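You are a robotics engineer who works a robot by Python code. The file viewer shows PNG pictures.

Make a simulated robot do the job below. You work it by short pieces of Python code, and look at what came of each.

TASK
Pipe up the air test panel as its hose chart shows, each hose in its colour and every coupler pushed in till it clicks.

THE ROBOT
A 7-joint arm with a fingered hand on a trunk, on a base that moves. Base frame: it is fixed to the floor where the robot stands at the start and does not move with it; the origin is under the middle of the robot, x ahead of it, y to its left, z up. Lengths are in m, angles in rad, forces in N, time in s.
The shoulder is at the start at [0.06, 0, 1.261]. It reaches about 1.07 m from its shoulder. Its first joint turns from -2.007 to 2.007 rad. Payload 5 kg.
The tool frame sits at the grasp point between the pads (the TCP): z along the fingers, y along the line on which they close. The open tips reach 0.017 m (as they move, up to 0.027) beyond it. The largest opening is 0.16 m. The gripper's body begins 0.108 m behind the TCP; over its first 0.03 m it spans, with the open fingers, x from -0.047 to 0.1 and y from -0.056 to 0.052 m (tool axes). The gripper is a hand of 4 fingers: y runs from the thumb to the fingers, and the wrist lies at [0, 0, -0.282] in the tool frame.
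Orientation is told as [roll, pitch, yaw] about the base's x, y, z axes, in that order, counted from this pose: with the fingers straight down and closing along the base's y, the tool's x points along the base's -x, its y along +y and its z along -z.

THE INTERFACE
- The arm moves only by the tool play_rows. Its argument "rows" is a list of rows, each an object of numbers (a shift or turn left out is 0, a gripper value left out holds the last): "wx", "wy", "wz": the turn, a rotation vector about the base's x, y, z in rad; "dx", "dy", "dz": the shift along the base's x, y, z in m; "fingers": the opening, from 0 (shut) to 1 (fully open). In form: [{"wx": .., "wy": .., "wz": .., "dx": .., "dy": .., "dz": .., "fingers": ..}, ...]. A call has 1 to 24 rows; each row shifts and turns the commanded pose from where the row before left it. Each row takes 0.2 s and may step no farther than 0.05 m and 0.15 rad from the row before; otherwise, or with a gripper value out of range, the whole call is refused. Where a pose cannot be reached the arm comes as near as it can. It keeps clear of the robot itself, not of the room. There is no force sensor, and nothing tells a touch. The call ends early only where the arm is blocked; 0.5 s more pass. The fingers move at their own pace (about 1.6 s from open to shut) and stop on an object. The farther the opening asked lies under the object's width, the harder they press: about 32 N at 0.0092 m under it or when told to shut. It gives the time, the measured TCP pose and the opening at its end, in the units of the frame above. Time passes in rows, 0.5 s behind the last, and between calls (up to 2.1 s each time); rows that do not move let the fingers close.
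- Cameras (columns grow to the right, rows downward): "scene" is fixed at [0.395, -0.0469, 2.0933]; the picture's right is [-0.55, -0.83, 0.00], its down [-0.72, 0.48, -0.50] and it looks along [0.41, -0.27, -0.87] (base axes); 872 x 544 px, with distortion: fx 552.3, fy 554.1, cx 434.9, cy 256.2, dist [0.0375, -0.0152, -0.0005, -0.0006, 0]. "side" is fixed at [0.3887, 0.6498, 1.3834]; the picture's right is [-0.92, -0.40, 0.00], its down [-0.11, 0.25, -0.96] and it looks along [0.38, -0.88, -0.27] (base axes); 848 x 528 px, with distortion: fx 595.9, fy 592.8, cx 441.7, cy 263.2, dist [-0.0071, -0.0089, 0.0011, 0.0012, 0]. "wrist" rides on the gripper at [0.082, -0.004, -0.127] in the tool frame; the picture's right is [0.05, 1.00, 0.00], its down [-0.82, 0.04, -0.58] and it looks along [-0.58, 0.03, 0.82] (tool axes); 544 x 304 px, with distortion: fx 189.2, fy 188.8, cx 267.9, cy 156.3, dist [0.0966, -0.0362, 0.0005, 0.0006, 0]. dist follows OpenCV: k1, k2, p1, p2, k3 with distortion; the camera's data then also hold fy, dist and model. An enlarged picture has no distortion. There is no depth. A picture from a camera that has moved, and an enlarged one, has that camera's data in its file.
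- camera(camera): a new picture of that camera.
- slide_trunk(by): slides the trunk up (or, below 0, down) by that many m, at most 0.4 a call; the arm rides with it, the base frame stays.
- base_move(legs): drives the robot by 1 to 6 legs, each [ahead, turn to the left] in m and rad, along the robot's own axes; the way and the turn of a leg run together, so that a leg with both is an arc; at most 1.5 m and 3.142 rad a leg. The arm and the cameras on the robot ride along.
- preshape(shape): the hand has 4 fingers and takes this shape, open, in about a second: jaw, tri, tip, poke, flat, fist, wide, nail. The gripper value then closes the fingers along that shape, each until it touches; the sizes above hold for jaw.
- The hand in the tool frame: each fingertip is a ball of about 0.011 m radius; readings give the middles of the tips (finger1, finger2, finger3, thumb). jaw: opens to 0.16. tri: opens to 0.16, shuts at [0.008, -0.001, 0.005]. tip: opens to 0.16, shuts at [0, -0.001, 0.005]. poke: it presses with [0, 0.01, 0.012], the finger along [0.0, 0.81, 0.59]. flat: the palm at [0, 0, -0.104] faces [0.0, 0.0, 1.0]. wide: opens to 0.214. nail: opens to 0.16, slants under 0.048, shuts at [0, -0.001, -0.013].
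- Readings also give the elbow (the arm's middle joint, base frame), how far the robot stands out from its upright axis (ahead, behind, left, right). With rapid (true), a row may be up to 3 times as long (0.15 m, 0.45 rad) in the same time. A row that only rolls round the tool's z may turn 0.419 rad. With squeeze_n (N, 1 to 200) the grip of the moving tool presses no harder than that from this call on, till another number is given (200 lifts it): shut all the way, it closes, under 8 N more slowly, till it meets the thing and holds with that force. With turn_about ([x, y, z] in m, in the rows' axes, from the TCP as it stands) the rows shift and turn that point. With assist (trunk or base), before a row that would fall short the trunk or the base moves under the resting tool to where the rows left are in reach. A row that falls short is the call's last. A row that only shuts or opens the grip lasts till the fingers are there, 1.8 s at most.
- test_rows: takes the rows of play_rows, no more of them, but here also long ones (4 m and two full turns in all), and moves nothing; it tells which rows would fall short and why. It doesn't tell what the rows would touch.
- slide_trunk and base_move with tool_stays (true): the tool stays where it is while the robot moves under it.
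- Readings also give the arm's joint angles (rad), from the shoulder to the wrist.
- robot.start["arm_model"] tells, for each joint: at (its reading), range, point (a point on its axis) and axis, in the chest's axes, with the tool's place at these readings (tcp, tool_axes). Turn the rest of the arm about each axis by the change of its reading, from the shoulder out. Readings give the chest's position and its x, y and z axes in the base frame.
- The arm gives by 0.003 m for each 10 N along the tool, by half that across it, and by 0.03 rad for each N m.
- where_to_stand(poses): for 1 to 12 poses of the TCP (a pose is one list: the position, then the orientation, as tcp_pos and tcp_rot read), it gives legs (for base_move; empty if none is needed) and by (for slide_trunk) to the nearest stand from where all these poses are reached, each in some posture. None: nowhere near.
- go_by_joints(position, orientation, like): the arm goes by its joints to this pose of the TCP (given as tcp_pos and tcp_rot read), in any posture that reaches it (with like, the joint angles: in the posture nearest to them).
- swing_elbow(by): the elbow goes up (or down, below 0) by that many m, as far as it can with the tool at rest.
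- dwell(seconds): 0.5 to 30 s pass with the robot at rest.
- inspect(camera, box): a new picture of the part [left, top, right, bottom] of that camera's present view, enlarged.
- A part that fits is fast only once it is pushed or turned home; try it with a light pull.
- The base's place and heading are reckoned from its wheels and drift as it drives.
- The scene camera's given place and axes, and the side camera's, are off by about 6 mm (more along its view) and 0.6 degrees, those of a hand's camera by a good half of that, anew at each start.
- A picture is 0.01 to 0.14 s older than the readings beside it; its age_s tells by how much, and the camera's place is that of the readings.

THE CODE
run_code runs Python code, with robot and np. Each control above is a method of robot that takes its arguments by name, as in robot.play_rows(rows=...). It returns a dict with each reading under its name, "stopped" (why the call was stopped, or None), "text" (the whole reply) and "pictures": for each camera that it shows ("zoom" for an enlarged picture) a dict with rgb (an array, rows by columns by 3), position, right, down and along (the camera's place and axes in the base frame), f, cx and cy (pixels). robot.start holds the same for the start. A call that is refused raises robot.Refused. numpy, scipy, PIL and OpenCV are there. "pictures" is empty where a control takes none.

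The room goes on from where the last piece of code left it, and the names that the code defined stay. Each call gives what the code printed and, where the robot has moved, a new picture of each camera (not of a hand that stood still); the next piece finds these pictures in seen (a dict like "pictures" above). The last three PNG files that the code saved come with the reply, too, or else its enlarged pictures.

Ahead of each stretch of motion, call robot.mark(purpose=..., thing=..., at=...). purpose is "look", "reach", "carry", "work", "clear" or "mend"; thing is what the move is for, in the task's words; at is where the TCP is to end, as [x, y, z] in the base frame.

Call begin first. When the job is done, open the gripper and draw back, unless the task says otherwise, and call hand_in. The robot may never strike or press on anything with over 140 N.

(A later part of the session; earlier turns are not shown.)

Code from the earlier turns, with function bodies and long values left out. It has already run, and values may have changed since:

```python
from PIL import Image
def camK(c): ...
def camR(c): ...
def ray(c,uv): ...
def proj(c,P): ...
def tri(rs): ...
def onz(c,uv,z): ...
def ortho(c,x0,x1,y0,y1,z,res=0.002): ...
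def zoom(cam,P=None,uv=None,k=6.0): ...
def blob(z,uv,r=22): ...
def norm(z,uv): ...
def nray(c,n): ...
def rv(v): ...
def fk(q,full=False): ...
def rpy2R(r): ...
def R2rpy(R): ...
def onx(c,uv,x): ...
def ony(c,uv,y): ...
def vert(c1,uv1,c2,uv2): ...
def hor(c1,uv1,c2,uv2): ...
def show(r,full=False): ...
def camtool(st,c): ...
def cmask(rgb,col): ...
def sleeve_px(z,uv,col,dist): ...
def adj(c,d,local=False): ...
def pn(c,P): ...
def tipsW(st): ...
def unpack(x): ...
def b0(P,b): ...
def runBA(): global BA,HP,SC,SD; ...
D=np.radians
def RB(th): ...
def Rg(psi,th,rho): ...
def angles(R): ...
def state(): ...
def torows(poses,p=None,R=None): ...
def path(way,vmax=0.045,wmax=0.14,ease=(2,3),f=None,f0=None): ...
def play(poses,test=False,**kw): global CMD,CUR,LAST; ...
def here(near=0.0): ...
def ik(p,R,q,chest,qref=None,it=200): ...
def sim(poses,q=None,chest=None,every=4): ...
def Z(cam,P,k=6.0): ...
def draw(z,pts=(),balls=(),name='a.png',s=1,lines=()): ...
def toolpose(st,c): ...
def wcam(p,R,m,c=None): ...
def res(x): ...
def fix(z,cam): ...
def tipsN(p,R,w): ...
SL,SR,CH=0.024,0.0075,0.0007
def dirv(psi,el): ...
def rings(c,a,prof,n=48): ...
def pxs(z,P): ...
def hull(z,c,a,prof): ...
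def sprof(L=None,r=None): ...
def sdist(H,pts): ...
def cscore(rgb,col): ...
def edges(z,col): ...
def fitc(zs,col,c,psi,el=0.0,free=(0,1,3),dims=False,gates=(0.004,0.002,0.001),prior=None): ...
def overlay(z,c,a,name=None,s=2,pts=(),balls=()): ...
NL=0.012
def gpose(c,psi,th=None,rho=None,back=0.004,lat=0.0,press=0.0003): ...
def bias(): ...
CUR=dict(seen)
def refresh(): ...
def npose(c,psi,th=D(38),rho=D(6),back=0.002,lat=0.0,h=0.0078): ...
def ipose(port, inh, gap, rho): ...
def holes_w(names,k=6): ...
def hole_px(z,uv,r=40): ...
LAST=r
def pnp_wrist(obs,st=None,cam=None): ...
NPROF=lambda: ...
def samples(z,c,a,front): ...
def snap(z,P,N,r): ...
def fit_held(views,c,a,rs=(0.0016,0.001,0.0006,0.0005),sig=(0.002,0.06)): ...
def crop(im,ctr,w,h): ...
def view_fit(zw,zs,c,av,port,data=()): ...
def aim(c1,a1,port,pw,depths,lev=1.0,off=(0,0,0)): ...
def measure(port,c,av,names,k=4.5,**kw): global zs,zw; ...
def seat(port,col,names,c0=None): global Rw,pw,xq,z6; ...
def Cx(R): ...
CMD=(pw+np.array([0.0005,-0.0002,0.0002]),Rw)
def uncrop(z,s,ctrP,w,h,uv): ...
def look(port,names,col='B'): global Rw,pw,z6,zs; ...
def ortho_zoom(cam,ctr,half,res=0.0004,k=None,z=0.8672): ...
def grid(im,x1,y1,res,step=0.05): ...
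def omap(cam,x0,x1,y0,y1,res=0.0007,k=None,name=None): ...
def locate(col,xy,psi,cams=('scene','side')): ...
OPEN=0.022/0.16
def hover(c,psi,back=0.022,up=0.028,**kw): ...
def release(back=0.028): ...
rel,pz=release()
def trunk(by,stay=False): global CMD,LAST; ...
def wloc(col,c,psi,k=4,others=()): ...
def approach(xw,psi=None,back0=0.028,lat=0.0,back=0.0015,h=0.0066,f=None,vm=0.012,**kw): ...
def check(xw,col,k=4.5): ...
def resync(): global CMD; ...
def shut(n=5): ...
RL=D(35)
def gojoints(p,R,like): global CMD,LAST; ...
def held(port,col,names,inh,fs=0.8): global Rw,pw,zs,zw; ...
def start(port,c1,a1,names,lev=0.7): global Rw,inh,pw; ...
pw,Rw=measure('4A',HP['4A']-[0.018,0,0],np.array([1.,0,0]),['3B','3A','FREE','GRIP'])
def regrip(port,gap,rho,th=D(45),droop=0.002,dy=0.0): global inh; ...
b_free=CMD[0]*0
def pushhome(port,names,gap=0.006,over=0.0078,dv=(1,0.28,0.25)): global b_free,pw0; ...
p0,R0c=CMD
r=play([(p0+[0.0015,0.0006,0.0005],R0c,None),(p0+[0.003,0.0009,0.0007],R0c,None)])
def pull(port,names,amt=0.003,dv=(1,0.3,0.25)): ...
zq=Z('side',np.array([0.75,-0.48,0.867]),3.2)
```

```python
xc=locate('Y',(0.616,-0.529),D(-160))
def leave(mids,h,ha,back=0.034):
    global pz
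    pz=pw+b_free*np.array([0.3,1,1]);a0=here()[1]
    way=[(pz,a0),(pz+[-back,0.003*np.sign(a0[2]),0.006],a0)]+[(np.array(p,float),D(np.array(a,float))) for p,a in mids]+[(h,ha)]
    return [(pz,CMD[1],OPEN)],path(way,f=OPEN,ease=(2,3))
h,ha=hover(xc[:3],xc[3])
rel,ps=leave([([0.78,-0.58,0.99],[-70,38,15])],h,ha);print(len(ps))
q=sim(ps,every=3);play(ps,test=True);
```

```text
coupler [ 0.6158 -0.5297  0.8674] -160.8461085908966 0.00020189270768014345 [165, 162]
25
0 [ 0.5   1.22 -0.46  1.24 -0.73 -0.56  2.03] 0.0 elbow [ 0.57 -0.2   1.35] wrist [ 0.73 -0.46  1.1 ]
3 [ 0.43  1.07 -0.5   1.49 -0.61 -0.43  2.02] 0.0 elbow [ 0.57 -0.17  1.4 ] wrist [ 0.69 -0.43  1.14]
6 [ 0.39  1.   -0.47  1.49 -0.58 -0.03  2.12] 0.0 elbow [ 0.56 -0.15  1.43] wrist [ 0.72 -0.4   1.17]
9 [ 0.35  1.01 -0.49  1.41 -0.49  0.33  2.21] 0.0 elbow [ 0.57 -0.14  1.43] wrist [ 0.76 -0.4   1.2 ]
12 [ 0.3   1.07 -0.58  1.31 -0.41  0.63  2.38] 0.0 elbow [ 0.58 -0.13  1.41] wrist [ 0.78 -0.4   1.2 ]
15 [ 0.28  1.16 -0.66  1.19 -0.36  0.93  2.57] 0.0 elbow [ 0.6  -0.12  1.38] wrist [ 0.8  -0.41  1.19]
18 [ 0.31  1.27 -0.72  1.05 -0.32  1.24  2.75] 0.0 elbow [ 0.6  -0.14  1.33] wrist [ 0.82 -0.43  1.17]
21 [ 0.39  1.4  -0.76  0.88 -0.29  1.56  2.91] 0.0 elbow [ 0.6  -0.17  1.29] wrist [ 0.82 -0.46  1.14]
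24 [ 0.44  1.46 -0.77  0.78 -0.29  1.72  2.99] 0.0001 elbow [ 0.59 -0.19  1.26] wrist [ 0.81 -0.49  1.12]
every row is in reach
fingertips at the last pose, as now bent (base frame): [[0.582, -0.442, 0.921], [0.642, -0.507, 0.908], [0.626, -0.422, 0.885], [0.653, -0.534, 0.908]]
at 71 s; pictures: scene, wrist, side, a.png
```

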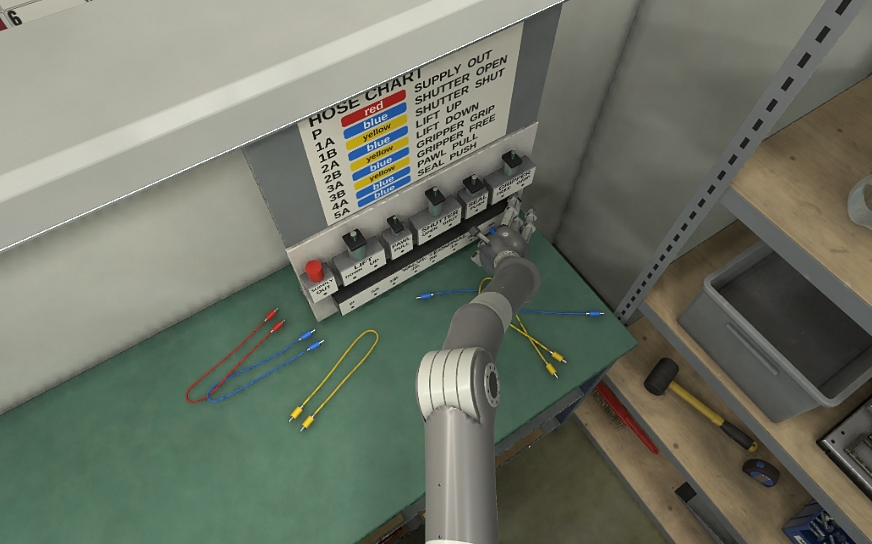

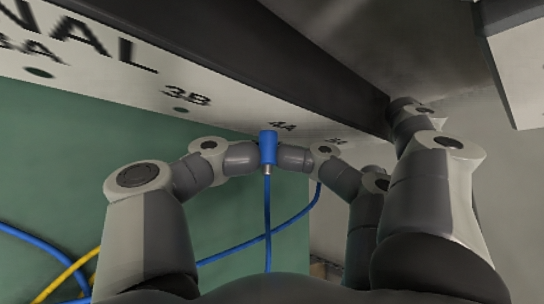

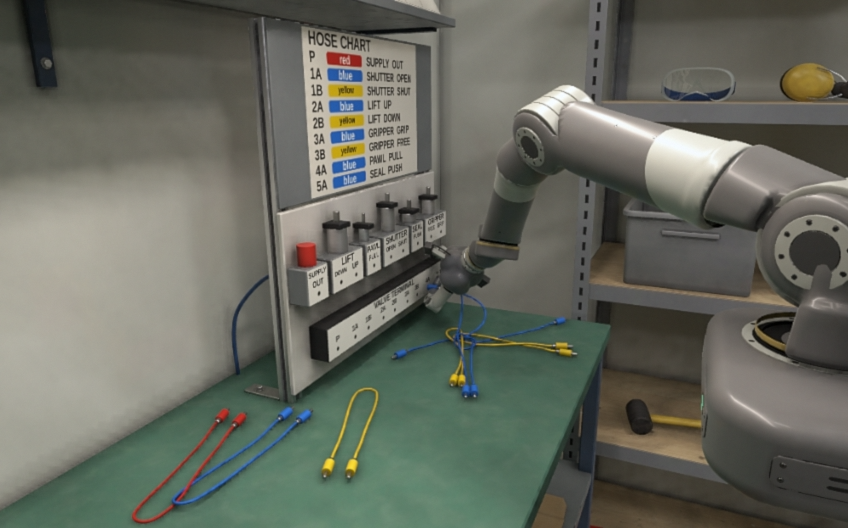

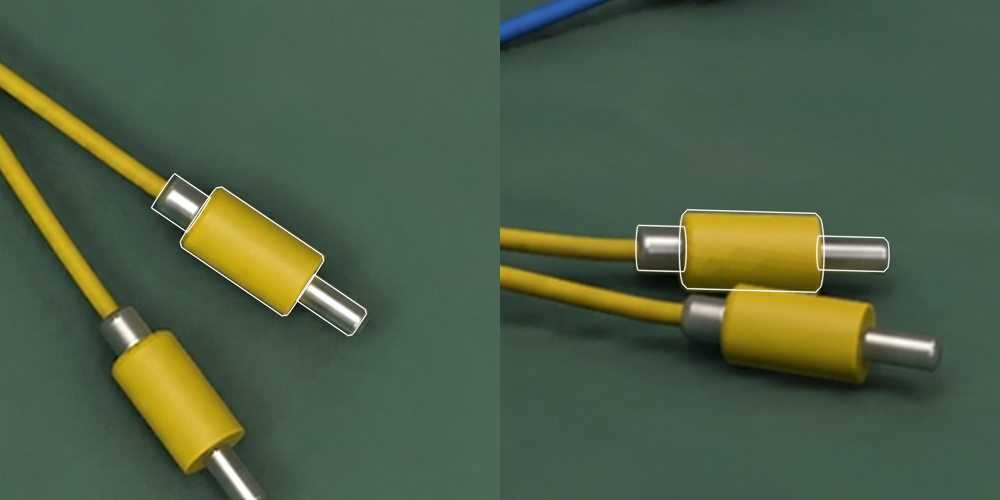

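```python
def leave(mids,h,ha,back=0.034,up=0.006):
    global pz
    pz=pw+b_free*np.array([0.3,1,1]);a0=here()[1]
    way=[(pz,a0),(pz+[-back,0.5*up*np.sign(a0[2]),up],a0)]+[(np.array(p,float),D(np.array(a,float))) for p,a in mids]+[(h,ha)]
    return [(pz,CMD[1],OPEN)],path(way,f=OPEN,ease=(2,3),wmax=0.147,vmax=0.048)
def goleave(rel,ps,port,thing,at):
    robot.mark(purpose='clear',thing='coupler in '+port,at=(pz+[-0.034,0,0.006]).tolist())
    play(rel)
    robot.mark(purpose='reach',thing=thing,at=[float(v) for v in at])
    r=play(ps);show(r);refresh()
    p,R=toolpose(LAST,CUR['wrist']);print('cmd-meas',(CMD[0]-p)*1000,np.degrees(angles(R)))
rel,ps=leave([([0.78,-0.58,0.99],[-70,38,15])],h,ha);print(len(ps))
goleave(rel,ps,'4A','yellow hose coupler',xc[:3])
xw,z=wloc('Y',xc[:3],xc[3],3.5)
```

```text
24
t 77.3 stop None tcp [ 0.6375 -0.5217  0.8978] rot [0.13  0.663 0.417] w 0.0227
 tips [[0.0302, 0.1223, -0.012], [0.0002, 0.0214, -0.0121], [-0.03, 0.1234, -0.0129], [-0.0001, -0.024, -0.0138]]
 q [0.442, 1.473, -0.777, 0.777, -0.276, 1.714, 2.991] elbow [0.5897, -0.1887, 1.2631] chest [0.1915, -0.0003, 1.2548]
cmd-meas [ 0.8148  0.7026 -0.3407] [-160.7151   38.1675    5.8284]
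coupler [ 0.6151 -0.5298  0.8674] -160.93651521754836 0.00016050015685924532 [251]
at 77 s; pictures: scene, wrist, side, a.png
```

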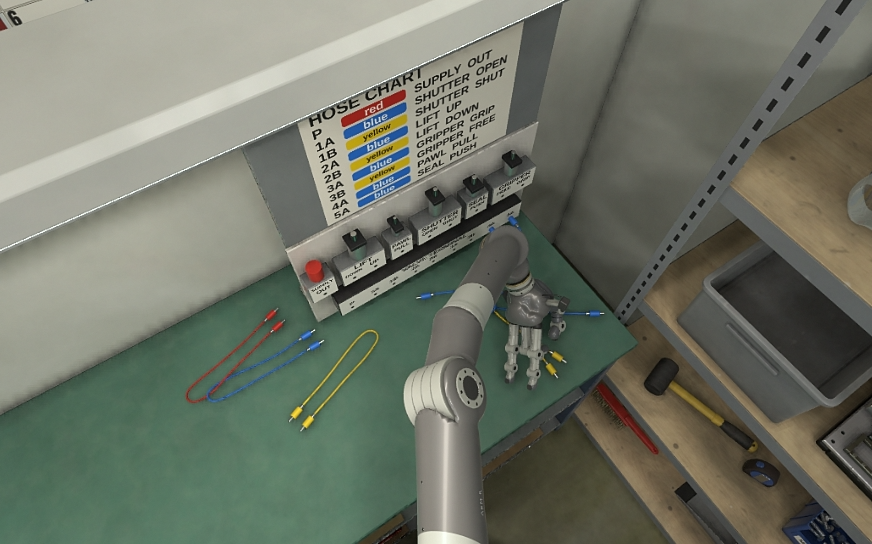

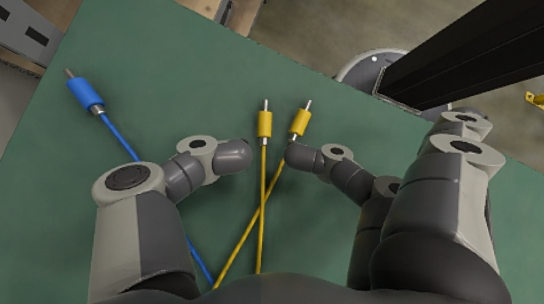

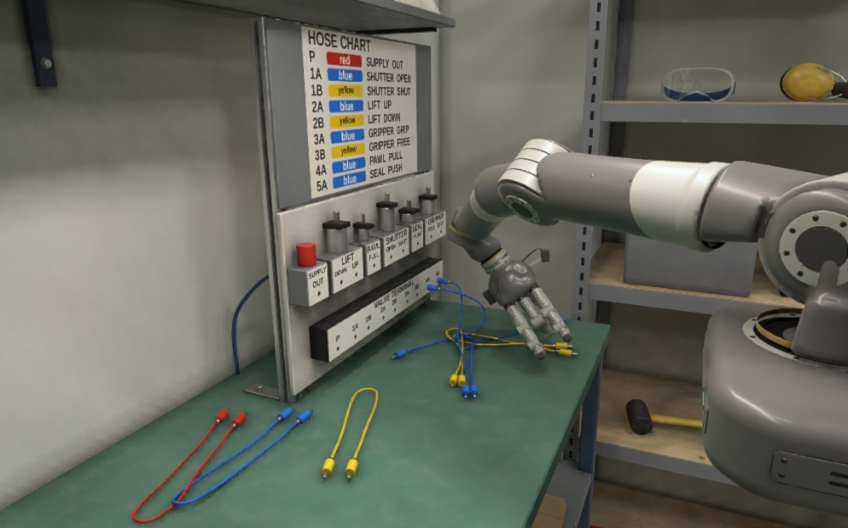

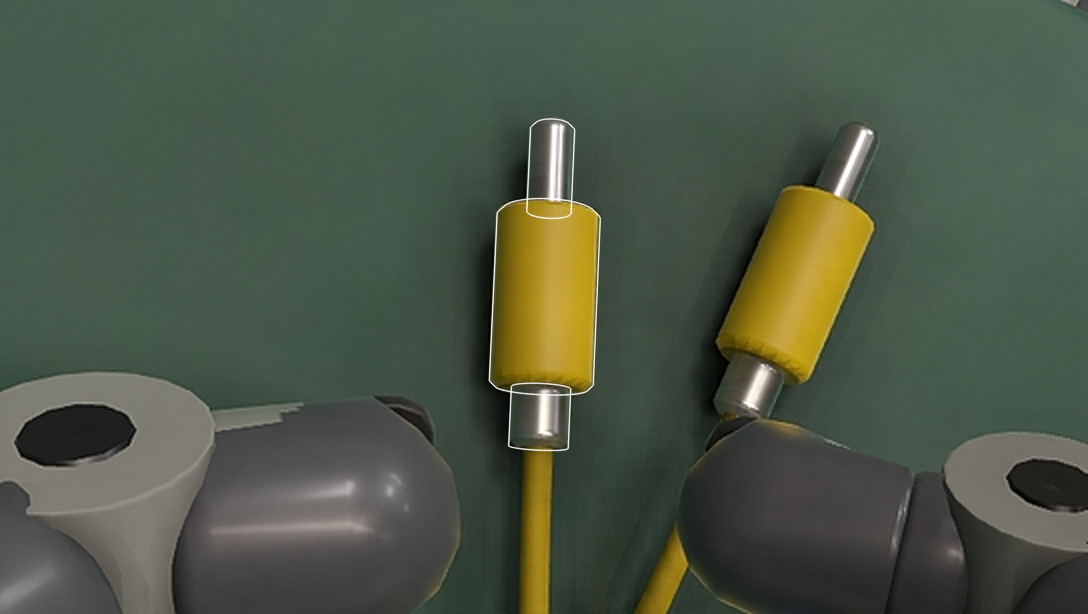

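```python
def grab(xw,col,**kw):
    ps,g=approach(xw,**kw)
    q=np.array(LAST['joint angles'])
    for P,Q,f in ps: q,e=ik(P,Q,q,np.array(LAST['chest position']))
    print('q end',q,e)
    assert e<0.002 and q[3]>0.4
    r=play(ps);show(r)
    x,ih=check(xw,col,3.5)
    perp=ih[0][2]*ih[1][0]-ih[0][0]*ih[1][2];ax=ih[0]@ih[1]
    print('below TCP mm',perp*1000,'ahead mm',ax*1000)
    return x,ih,perp,ax
xw,inh,perp,ax=grab(xw,'Y',lat=0.002,back0=0.012,back=0.001,h=0.0062)
```

```text
q end [ 0.4488  1.5199 -0.8096  0.7991 -0.1932  1.6423  3.002 ] 9.59533787312275e-05
t 78.8 stop None tcp [ 0.6159 -0.5303  0.8671] rot [0.133 0.661 0.41 ] w 0.0227
 tips [[0.0302, 0.1223, -0.012], [0.0002, 0.0214, -0.0121], [-0.03, 0.1234, -0.0129], [-0.0001, -0.024, -0.0138]]
 q [0.463, 1.504, -0.768, 0.803, -0.239, 1.639, 3.023] elbow [0.5862, -0.1972, 1.2524] chest [0.1914, -0.0007, 1.2548]
coupler [ 0.6147 -0.5298  0.8674] -160.7263456900444 0.00016672064658765235 [324]
in hand mm [1.3853 0.5785 0.2053] [ 0.7874 -0.0083  0.6164] tcp z 0.8666505610595174 cmd-meas [1.1557 0.1281 0.2088] [-161.2047   38.1072    5.9292]
below TCP mm -0.6923152816069216 ahead mm 1.212442884725492
at 79 s; pictures: scene, wrist, side, a.png
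```

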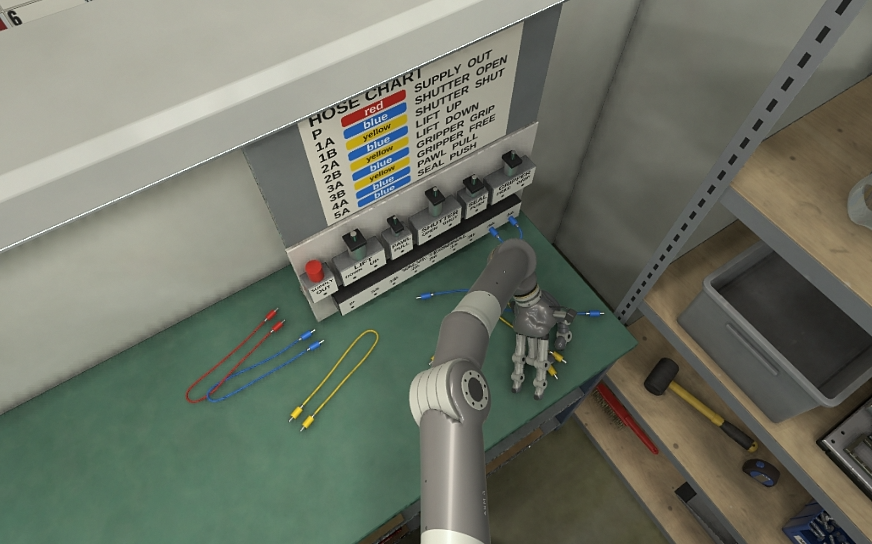

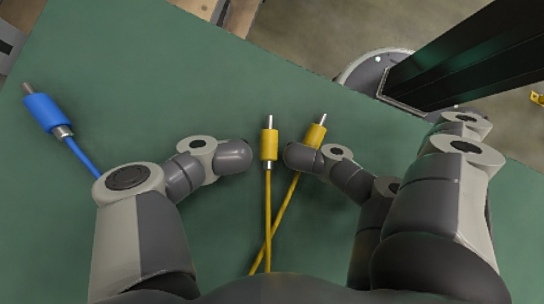

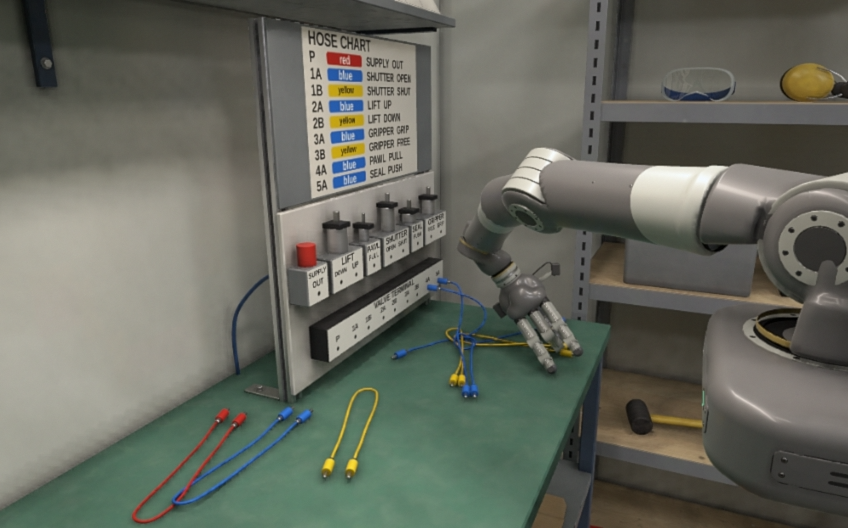

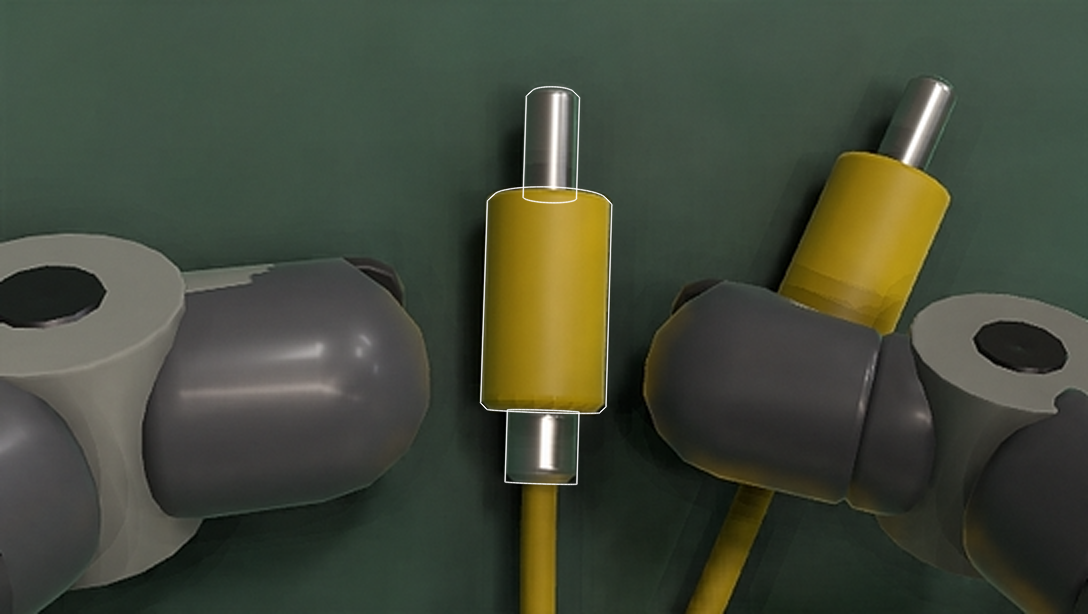

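```python
def settled(inh,dth=D(4)):
    c,av=inh;th=np.arctan2(av[2],av[0])-dth
    return (np.array([c[0]-0.0005,-0.0021,c[2]+0.0012]),np.array([np.cos(th),0.012,np.sin(th)]))
def carry(port,thing,mids,rho,ih,gap=0.005,lift=0.025,near=0.0,test=True,sq=14):
    g,a=ipose(port,ih,gap,rho);g=g+[0.0005,0,0];p0,a0=here(near);d=dirv(a0[0],0)
    way=[(p0,a0),(p0+[0,0,lift]-0.004*d,a0)]+[(np.array(p,float),D(np.array(an,float))) for p,an in mids]+[(g+[-0.04,0,0.002],a)]
    ps=path(way,ease=(3,1),wmax=0.147,vmax=0.045)
    ps2=path([(g+[-0.04,0,0.002],a),(g,a)],vmax=0.016,ease=(0,3))
    print(len(ps),len(ps2));return ps,ps2,g
shut();inh=settled(inh)
ps,ps2,g=carry('3B','',[([0.72,-0.57,0.945],[-85,38,16])],RL,inh,near=D(-160))
q=sim(ps+ps2,every=3);play(ps+ps2,test=True);
```

```text
width 0.0058 t 80.7
22 5
0 [ 0.45  1.49 -0.79  0.82 -0.22  1.65  3.  ] 0.0001 elbow [ 0.59 -0.19  1.26] wrist [ 0.79 -0.49  1.1 ]
3 [ 0.37  1.39 -0.78  0.92 -0.26  1.5   2.85] 0.0 elbow [ 0.6  -0.17  1.3 ] wrist [ 0.81 -0.47  1.14]
6 [ 0.29  1.29 -0.74  1.12 -0.27  1.14  2.68] 0.0 elbow [ 0.61 -0.13  1.33] wrist [ 0.8  -0.43  1.15]
9 [ 0.25  1.19 -0.69  1.31 -0.31  0.76  2.52] 0.0 elbow [ 0.6  -0.12  1.37] wrist [ 0.78 -0.4   1.16]
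12 [ 0.24  1.11 -0.63  1.45 -0.38  0.41  2.37] 0.0 elbow [ 0.6  -0.11  1.4 ] wrist [ 0.75 -0.38  1.16]
15 [ 0.27  1.06 -0.57  1.53 -0.49  0.11  2.22] 0.0 elbow [ 0.59 -0.11  1.41] wrist [ 0.73 -0.37  1.15]
18 [ 0.29  1.05 -0.55  1.56 -0.63 -0.16  2.09] 0.0 elbow [ 0.58 -0.12  1.42] wrist [ 0.72 -0.38  1.15]
21 [ 0.29  1.08 -0.57  1.54 -0.7  -0.41  1.99] 0.0 elbow [ 0.59 -0.12  1.41] wrist [ 0.72 -0.38  1.14]
24 [ 0.32  1.11 -0.51  1.43 -0.8  -0.31  2.03] 0.0 elbow [ 0.59 -0.13  1.4 ] wrist [ 0.75 -0.38  1.14]
26 [ 0.33  1.11 -0.48  1.4  -0.84 -0.29  2.05] 0.0001 elbow [ 0.59 -0.14  1.39] wrist [ 0.76 -0.38  1.14]
every row is in reach
fingertips at the last pose, as now bent (base frame): [[0.943, -0.593, 1.024], [0.912, -0.519, 0.961], [0.891, -0.616, 1.004], [0.91, -0.493, 0.945]]
at 81 s; pictures: scene, wrist, side
```

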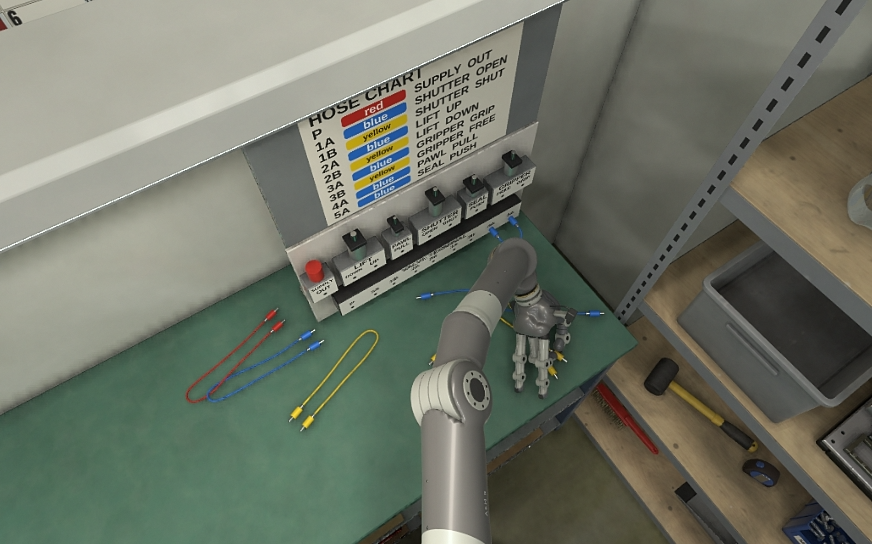

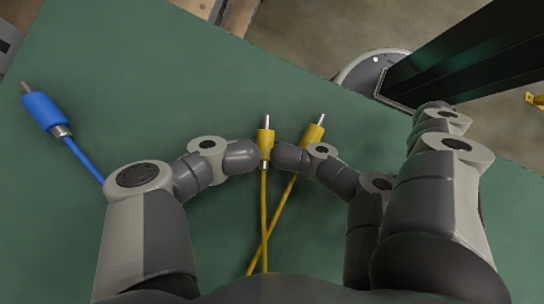

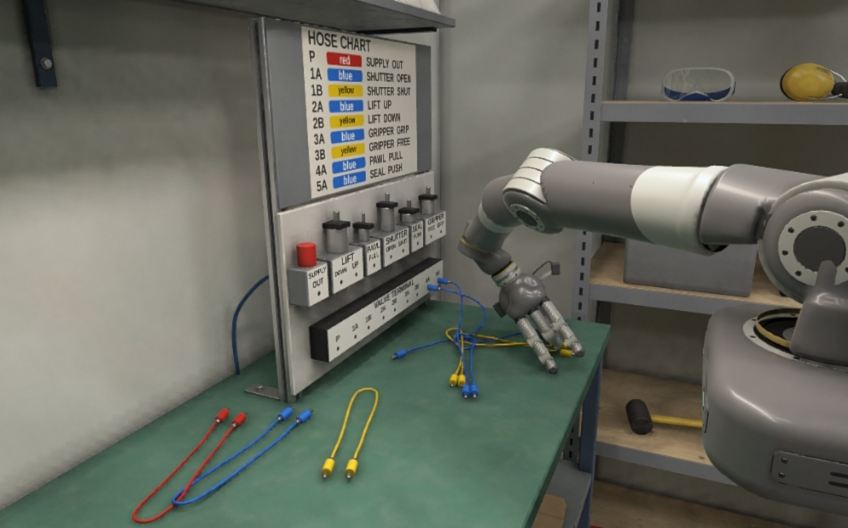

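```python
def docarry(ps,ps2,g,port,thing,sq=14):
    robot.mark(purpose='carry',thing=thing+' to port '+port,at=(g+[0.011,0,0]).tolist())
    r=play(ps)
    if r['stopped'] or r['width']<0.002: show(r,True);raise RuntimeError('carry')
    r=play(ps2,squeeze_n=sq);show(r)
ps,ps2,g=carry('3B','',[([0.72,-0.535,0.97],[-85,38,16])],RL,inh,near=D(-160))
docarry(ps,ps2,g,'3B','yellow hose coupler')
c1,a1=held('3B','Y',['3B','3A','2B'],inh)
```

```text
23 5
t 87.5 stop None tcp [ 0.9183 -0.5153  0.9475] rot [ 0.698  0.472 -2.761] w 0.0038
 tips [[0.0309, 0.1061, -0.0002], [0.0004, 0.0104, -0.0107], [-0.03, 0.0952, 0.004], [-0.0003, -0.0178, -0.0141]]
 q [0.326, 1.112, -0.499, 1.403, -0.862, -0.295, 2.082] elbow [0.5905, -0.1331, 1.3945] chest [0.1909, 0.0, 1.2514]
3B [5.8 1.4] | 3A [6.6 1.7] | 2B [ 1.8 -0.1] | 
tip-hole mm [-3.76    0.4134 -0.0488] axis [0.9976 0.0438 0.0543] in hand [ 0.5039 -2.4974  2.4053] [0.8649 0.0079 0.5019] cmd-meas [-0.5607  0.3697  0.2697] pnp 1.0
at 88 s; pictures: scene, wrist, side, a.png
```

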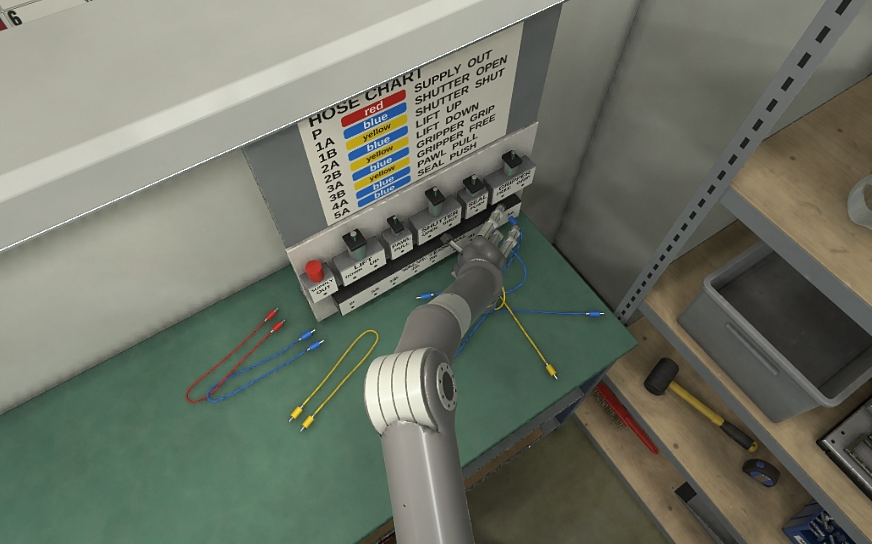

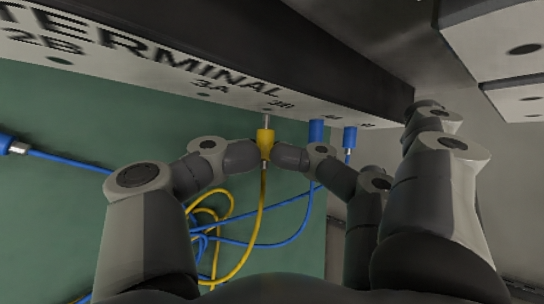

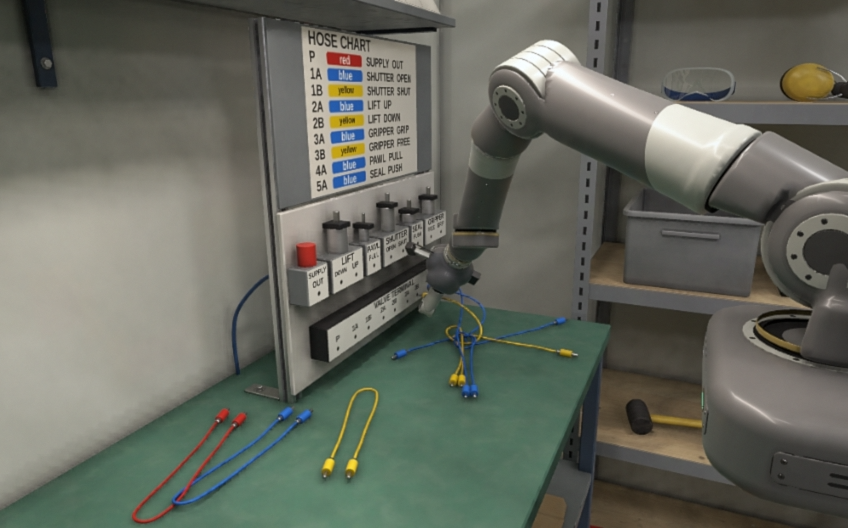

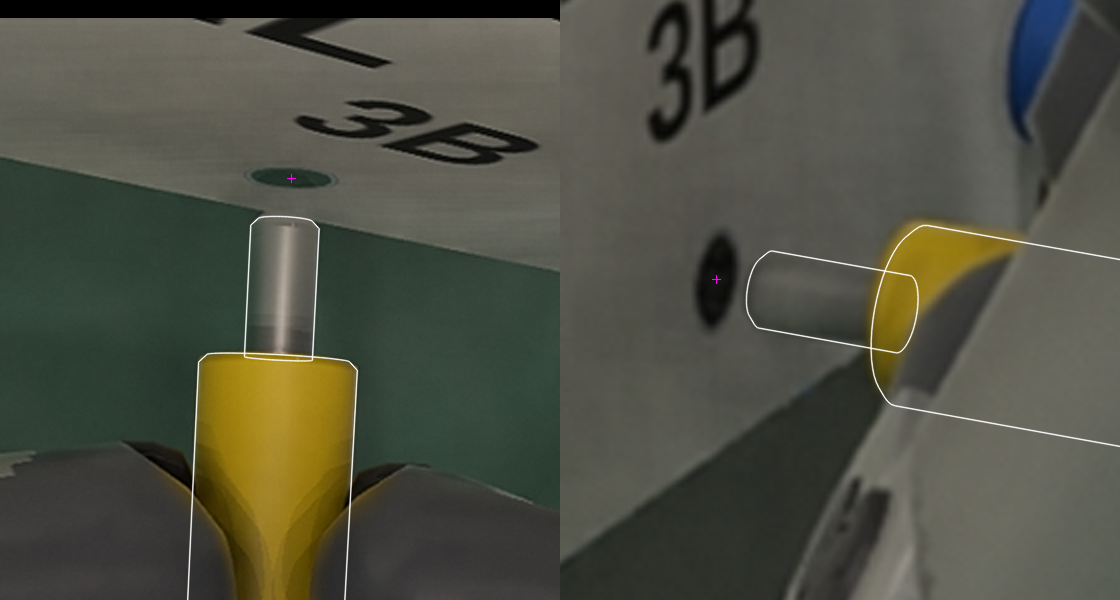

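```python
def start(port,c1,a1,names,lev=0.5,sq=24,deep=0.0072):
    global inh,pw,Rw,b_free
    gap=(HP[port]-(c1+a1*(SL/2+NL)))[0]
    dp=[d for d in (-0.008,-0.005,-0.0025) if d>-gap+0.0005]+[-0.0005,0.002,0.005,deep]
    ps=aim(c1,a1,port,pw,dp,lev=lev);inh=(Rw.T@(c1-pw),Rw.T@a1);b_free=CMD[0]-pw
    robot.mark(purpose='work',thing='hose coupler into port '+port,at=ps[-1][0].tolist())
    r=play(ps,squeeze_n=sq);show(r)
    look(port,names)
start('3B',c1,a1,['3A','2B','FREE','PUSH','GRIP'])
```

```text
t 88.9 stop None tcp [ 0.9285 -0.516   0.9464] rot [ 0.687  0.444 -2.791] w 0.0019
 tips [[0.0304, 0.0945, 0.0043], [-0.0002, 0.0128, -0.0102], [-0.03, 0.0949, 0.0039], [0.0, -0.0175, -0.0131]]
 q [0.384, 1.098, -0.386, 1.349, -1.042, -0.157, 2.122] elbow [0.5797, -0.1471, 1.3973] chest [0.1907, 0.0, 1.2514]
3A [11.9 -3.9] | 2B [  7.4 -10.8] | FREE [ 0.8 -4.6] | PUSH [ 0.7 -9. ] | GRIP [ 1.1 -2. ] | 
front if unslipped [-6.5541 -1.1109 -0.5066] deflection [-1.7596 -0.8398 -0.1668] force [-10.9997  -6.261   -2.0744]
at 89 s; pictures: scene, wrist, side, a.png
```

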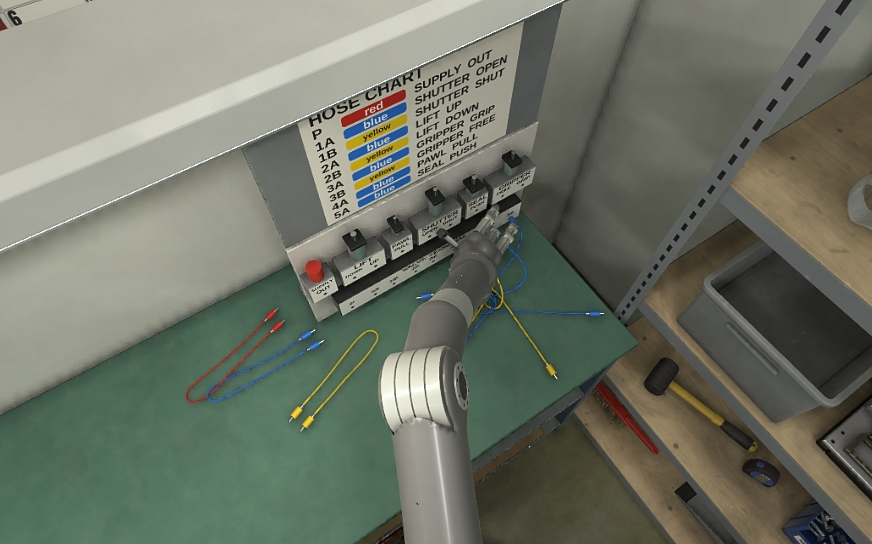

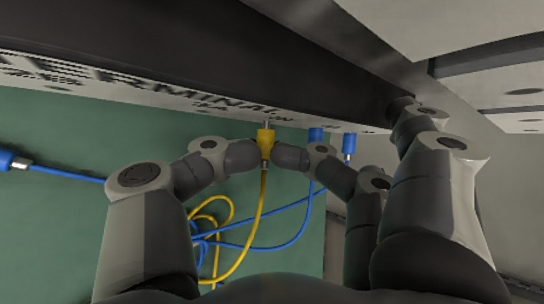

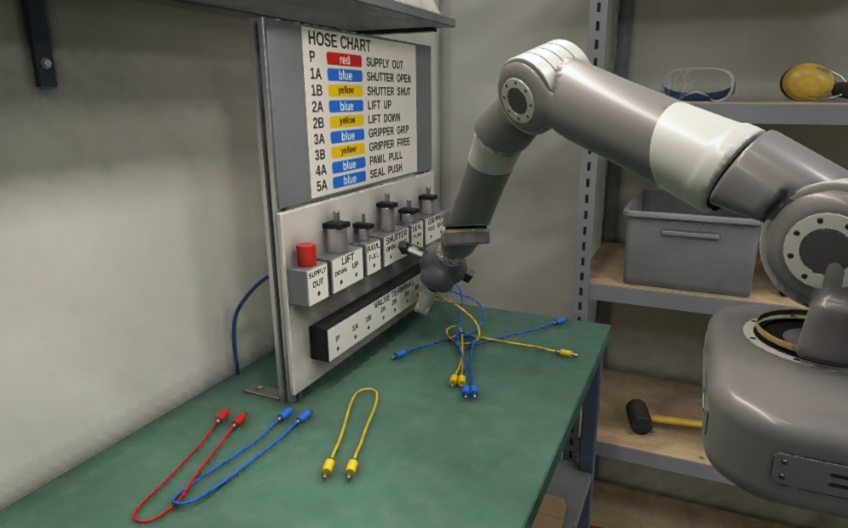

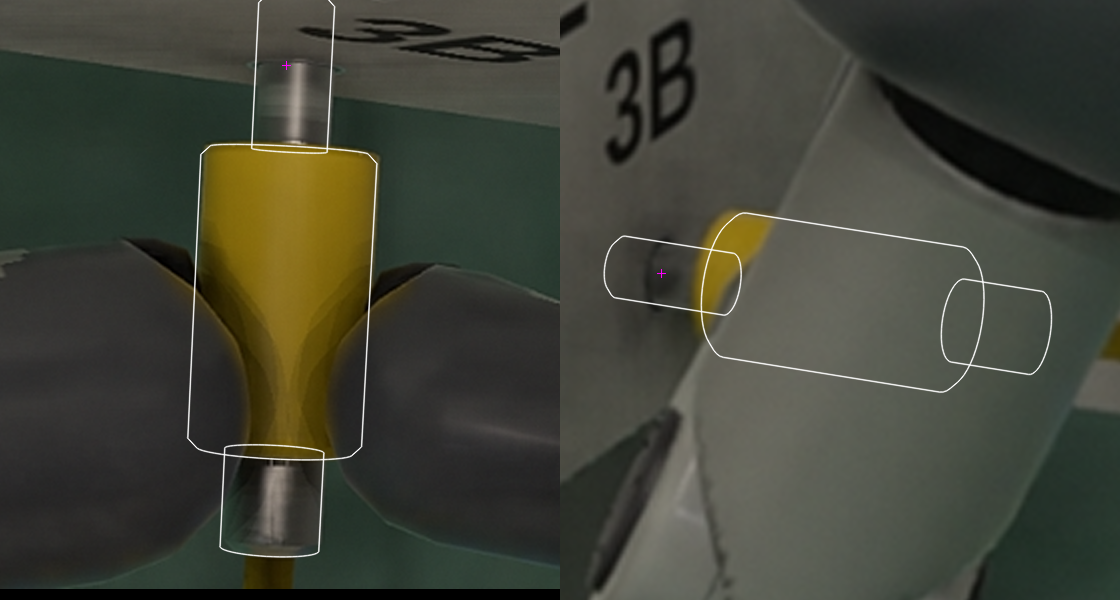

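```python
def regrip(port,gap,rho,names,th=D(45),droop=0.0006):
    global inh,b_free
    b=np.clip(b_free,-0.001,0.001)
    pin=HP[port]+[-gap-0.0195,0,-droop]
    a=np.array([0,th,rho]);Rr=Rg(*a);g=pin-Rr@np.array([0,-0.0012,-0.013])+b
    o=0.020/0.16
    ps=[(CMD[0],CMD[1],o)]+path([here(),(g,a)],vmax=0.007,wmax=0.10,ease=(1,1),f=o)+[(g,Rr,0.0)]
    r=play(ps,squeeze_n=200);show(r)
    inh=(Rr.T@(HP[port]-[gap+0.012,0,0]-(g-b)),Rr.T@np.array([1.,0,0]))
    look(port,names)
regrip('3B',0.0062,D(36.5),['3A','2B','FREE','GRIP'])
```

```text
t 92.4 stop None tcp [ 0.9318 -0.5192  0.9364] rot [ 0.805  0.606 -2.605] w 0.0078
 tips [[0.0295, 0.1128, -0.006], [0.0001, 0.0145, -0.0132], [-0.0303, 0.1123, -0.0041], [-0.0002, -0.0157, -0.015]]
 q [0.3, 1.216, -0.614, 1.408, -0.475, -0.635, 1.976] elbow [0.6008, -0.1316, 1.3543] chest [0.1917, 0.0005, 1.251]
3A [3.4 2.7] | 2B [1.6 0.8] | FREE [-10.5   4. ] | GRIP [0.6 2. ] | 
front if unslipped [-5.3259  0.0953 -0.2907] deflection [ 0.8715  0.1056 -0.2961] force [ 4.0648  1.7367 -0.5654]
at 92 s; pictures: scene, wrist, side, a.png
```

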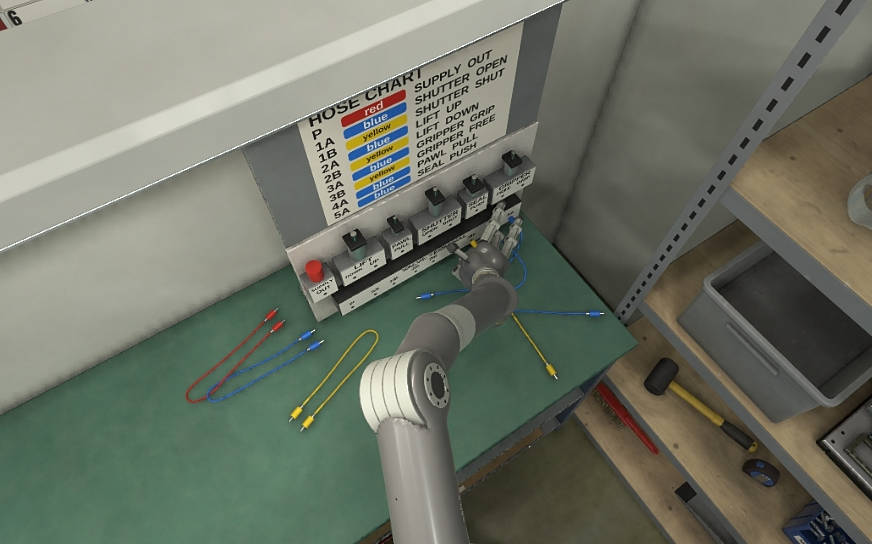

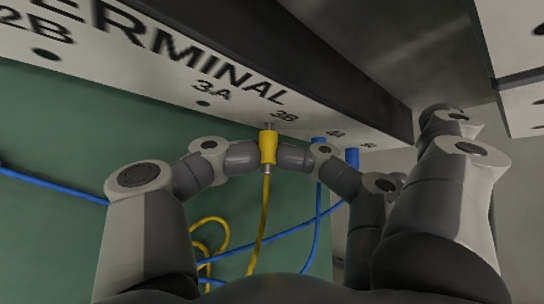

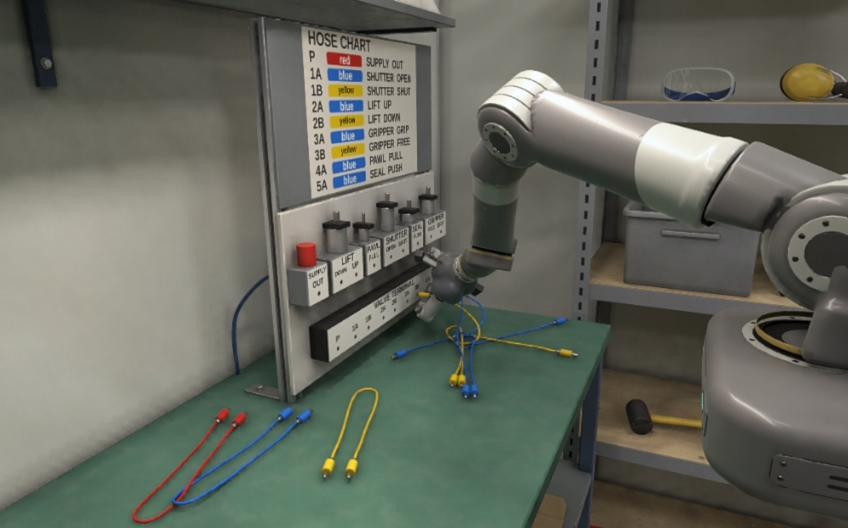

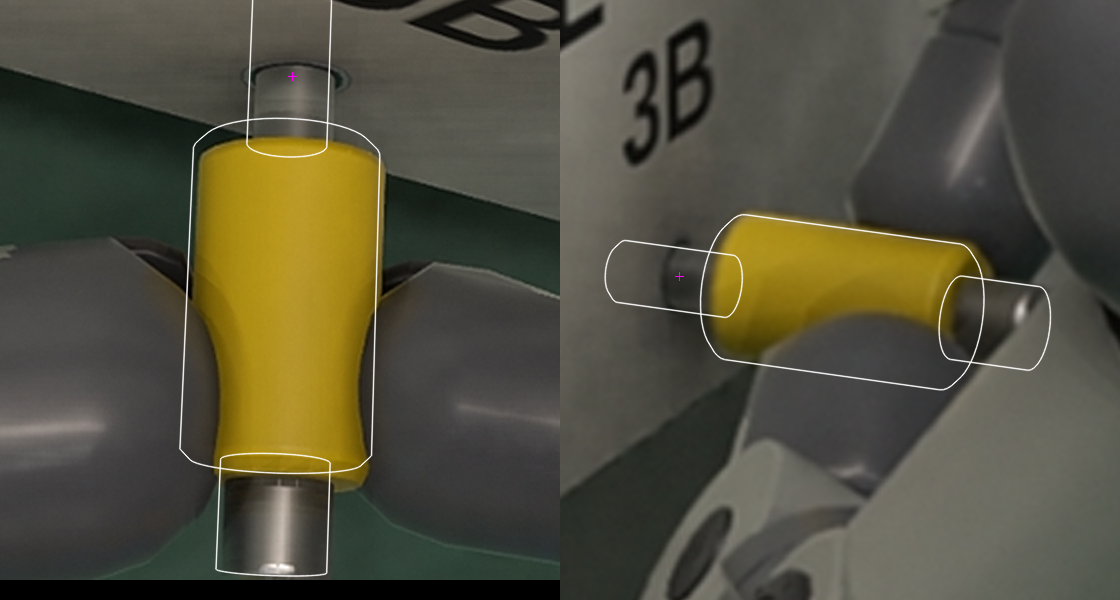

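```python
def pushhome(port,names,gap=0.0065,over=0.0095,dv=(1,0.28,0.25)):
    global b_free,pw0,inh
    inh=(Rw.T@(HP[port]-[gap+0.012,0,0]-pw),Rw.T@np.array([1.,0,0]))
    p0,R0c=CMD;b_free=CMD[0]-pw;pw0=pw.copy();dv=np.array(dv);T_=gap+over
    ks=[0.2*T_,0.45*T_,0.68*T_,0.87*T_,T_]
    r=play([(p0+min(k,over-0.001)*dv+[max(k-over+0.001,0),0,0],R0c,None) for k in ks]);show(r)
    look(port,names);print('hand moved',(pw-pw0)*1000)
pushhome('3B',['3A','2B','GRIP'],gap=0.0067)
```

```text
t 93.8 stop None tcp [ 0.9411 -0.5201  0.9372] rot [ 0.803  0.603 -2.613] w 0.0088
 tips [[0.0298, 0.0956, 0.0047], [0.0001, 0.0145, -0.0132], [-0.0303, 0.0949, 0.0036], [0.0001, -0.0158, -0.0157]]
 q [0.304, 1.223, -0.604, 1.377, -0.497, -0.6, 1.984] elbow [0.6029, -0.1313, 1.3495] chest [0.1907, -0.0007, 1.2501]
3A [10.4 -9.7] | 2B [  4.9 -20.6] | GRIP [-3.1 -7.4] | 
front if unslipped [ 1.5194 -0.6272 -0.3986] deflection [-8.0267 -2.9961 -2.478 ] force [-46.5618 -24.1782 -22.1392]
hand moved [ 8.1733 -0.6161 -0.353 ]
at 94 s; pictures: scene, wrist, side, a.png
```

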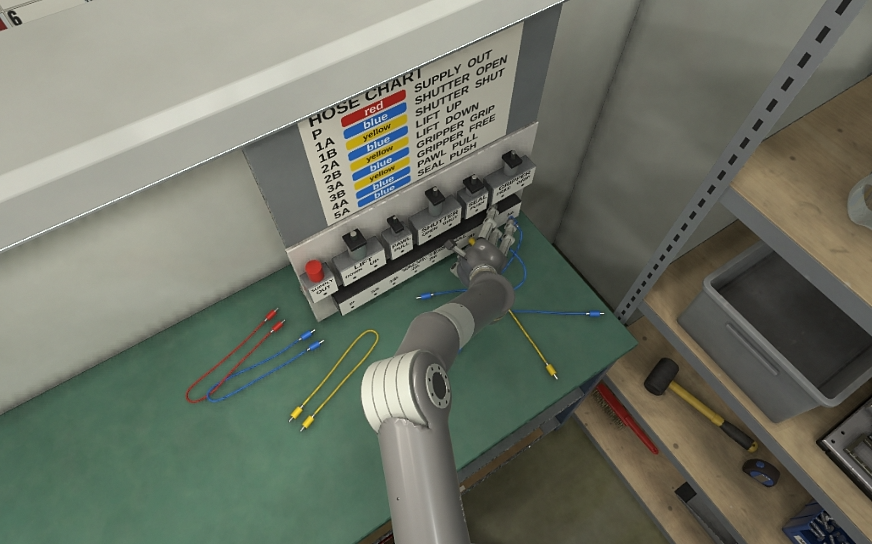

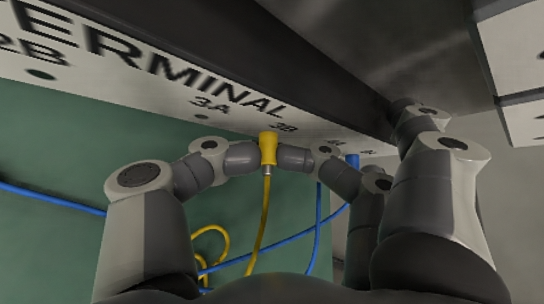

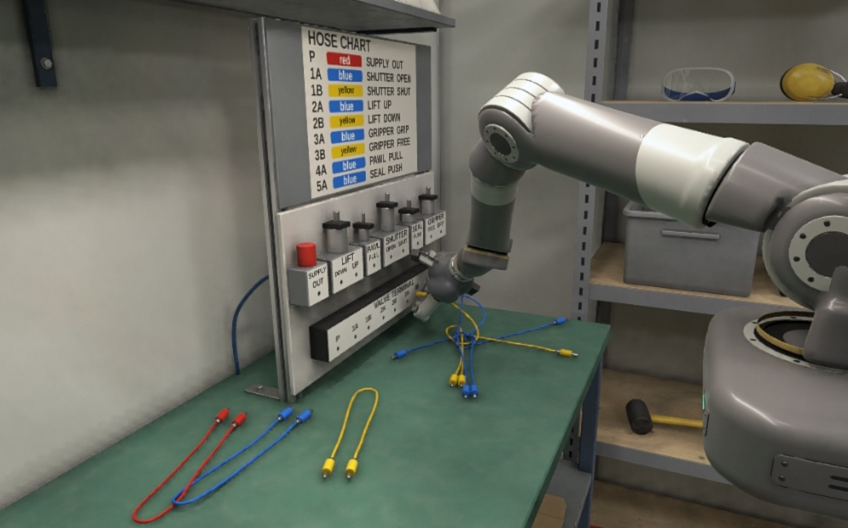

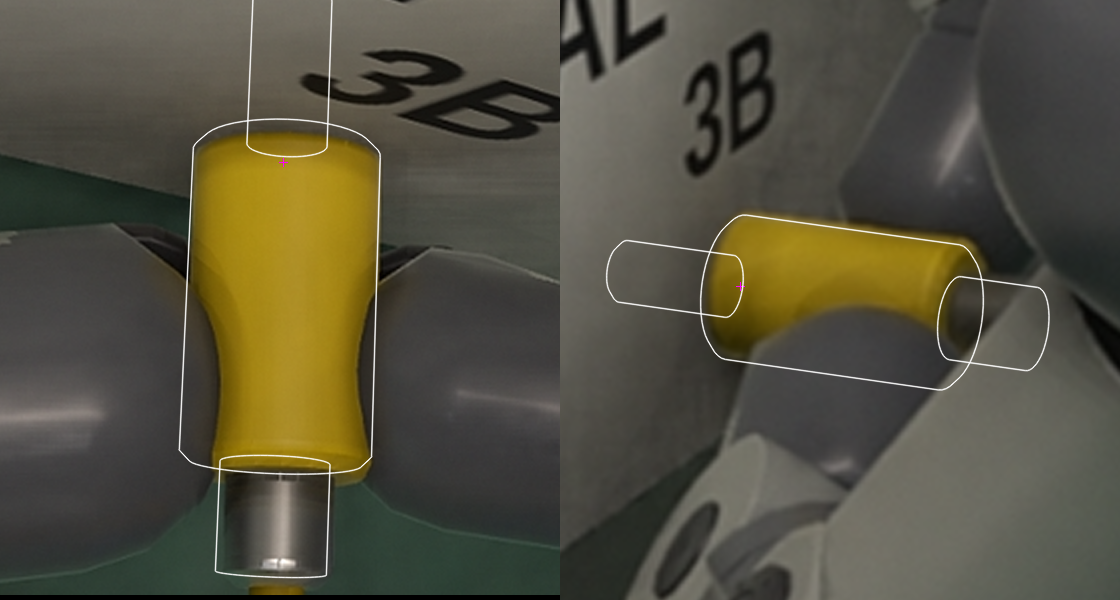

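```python
pull('3B',['3A','2B','GRIP'])
zq=Z('side',np.array([0.745,-0.29,0.867]),6);Image.fromarray(zq['rgb']).save('c.png')
omap('side',0.66,0.86,-0.42,-0.2,0.0003,name='b.png');
```

```text
t 94.6 stop None tcp [ 0.9396 -0.5206  0.9364] rot [ 0.807  0.607 -2.602] w 0.0078
 tips [[0.0298, 0.0956, 0.0047], [0.0001, 0.0145, -0.0132], [-0.0303, 0.0949, 0.0036], [-0.0003, -0.0156, -0.0149]]
 q [0.309, 1.22, -0.602, 1.386, -0.485, -0.62, 1.972] elbow [0.6033, -0.1335, 1.3529] chest [0.1917, -0.0, 1.2506]
3A [5.4 0.4] | 2B [ 1.5 -3.4] | GRIP [-6.2  1.6] | 
front if unslipped [ 0.4386 -0.1558 -0.5426] deflection [2.3005 1.3062 0.5613] force [13.5245  9.7807  5.1874]
at 95 s; pictures: scene, wrist, side, a.png, c.png, b.png
```

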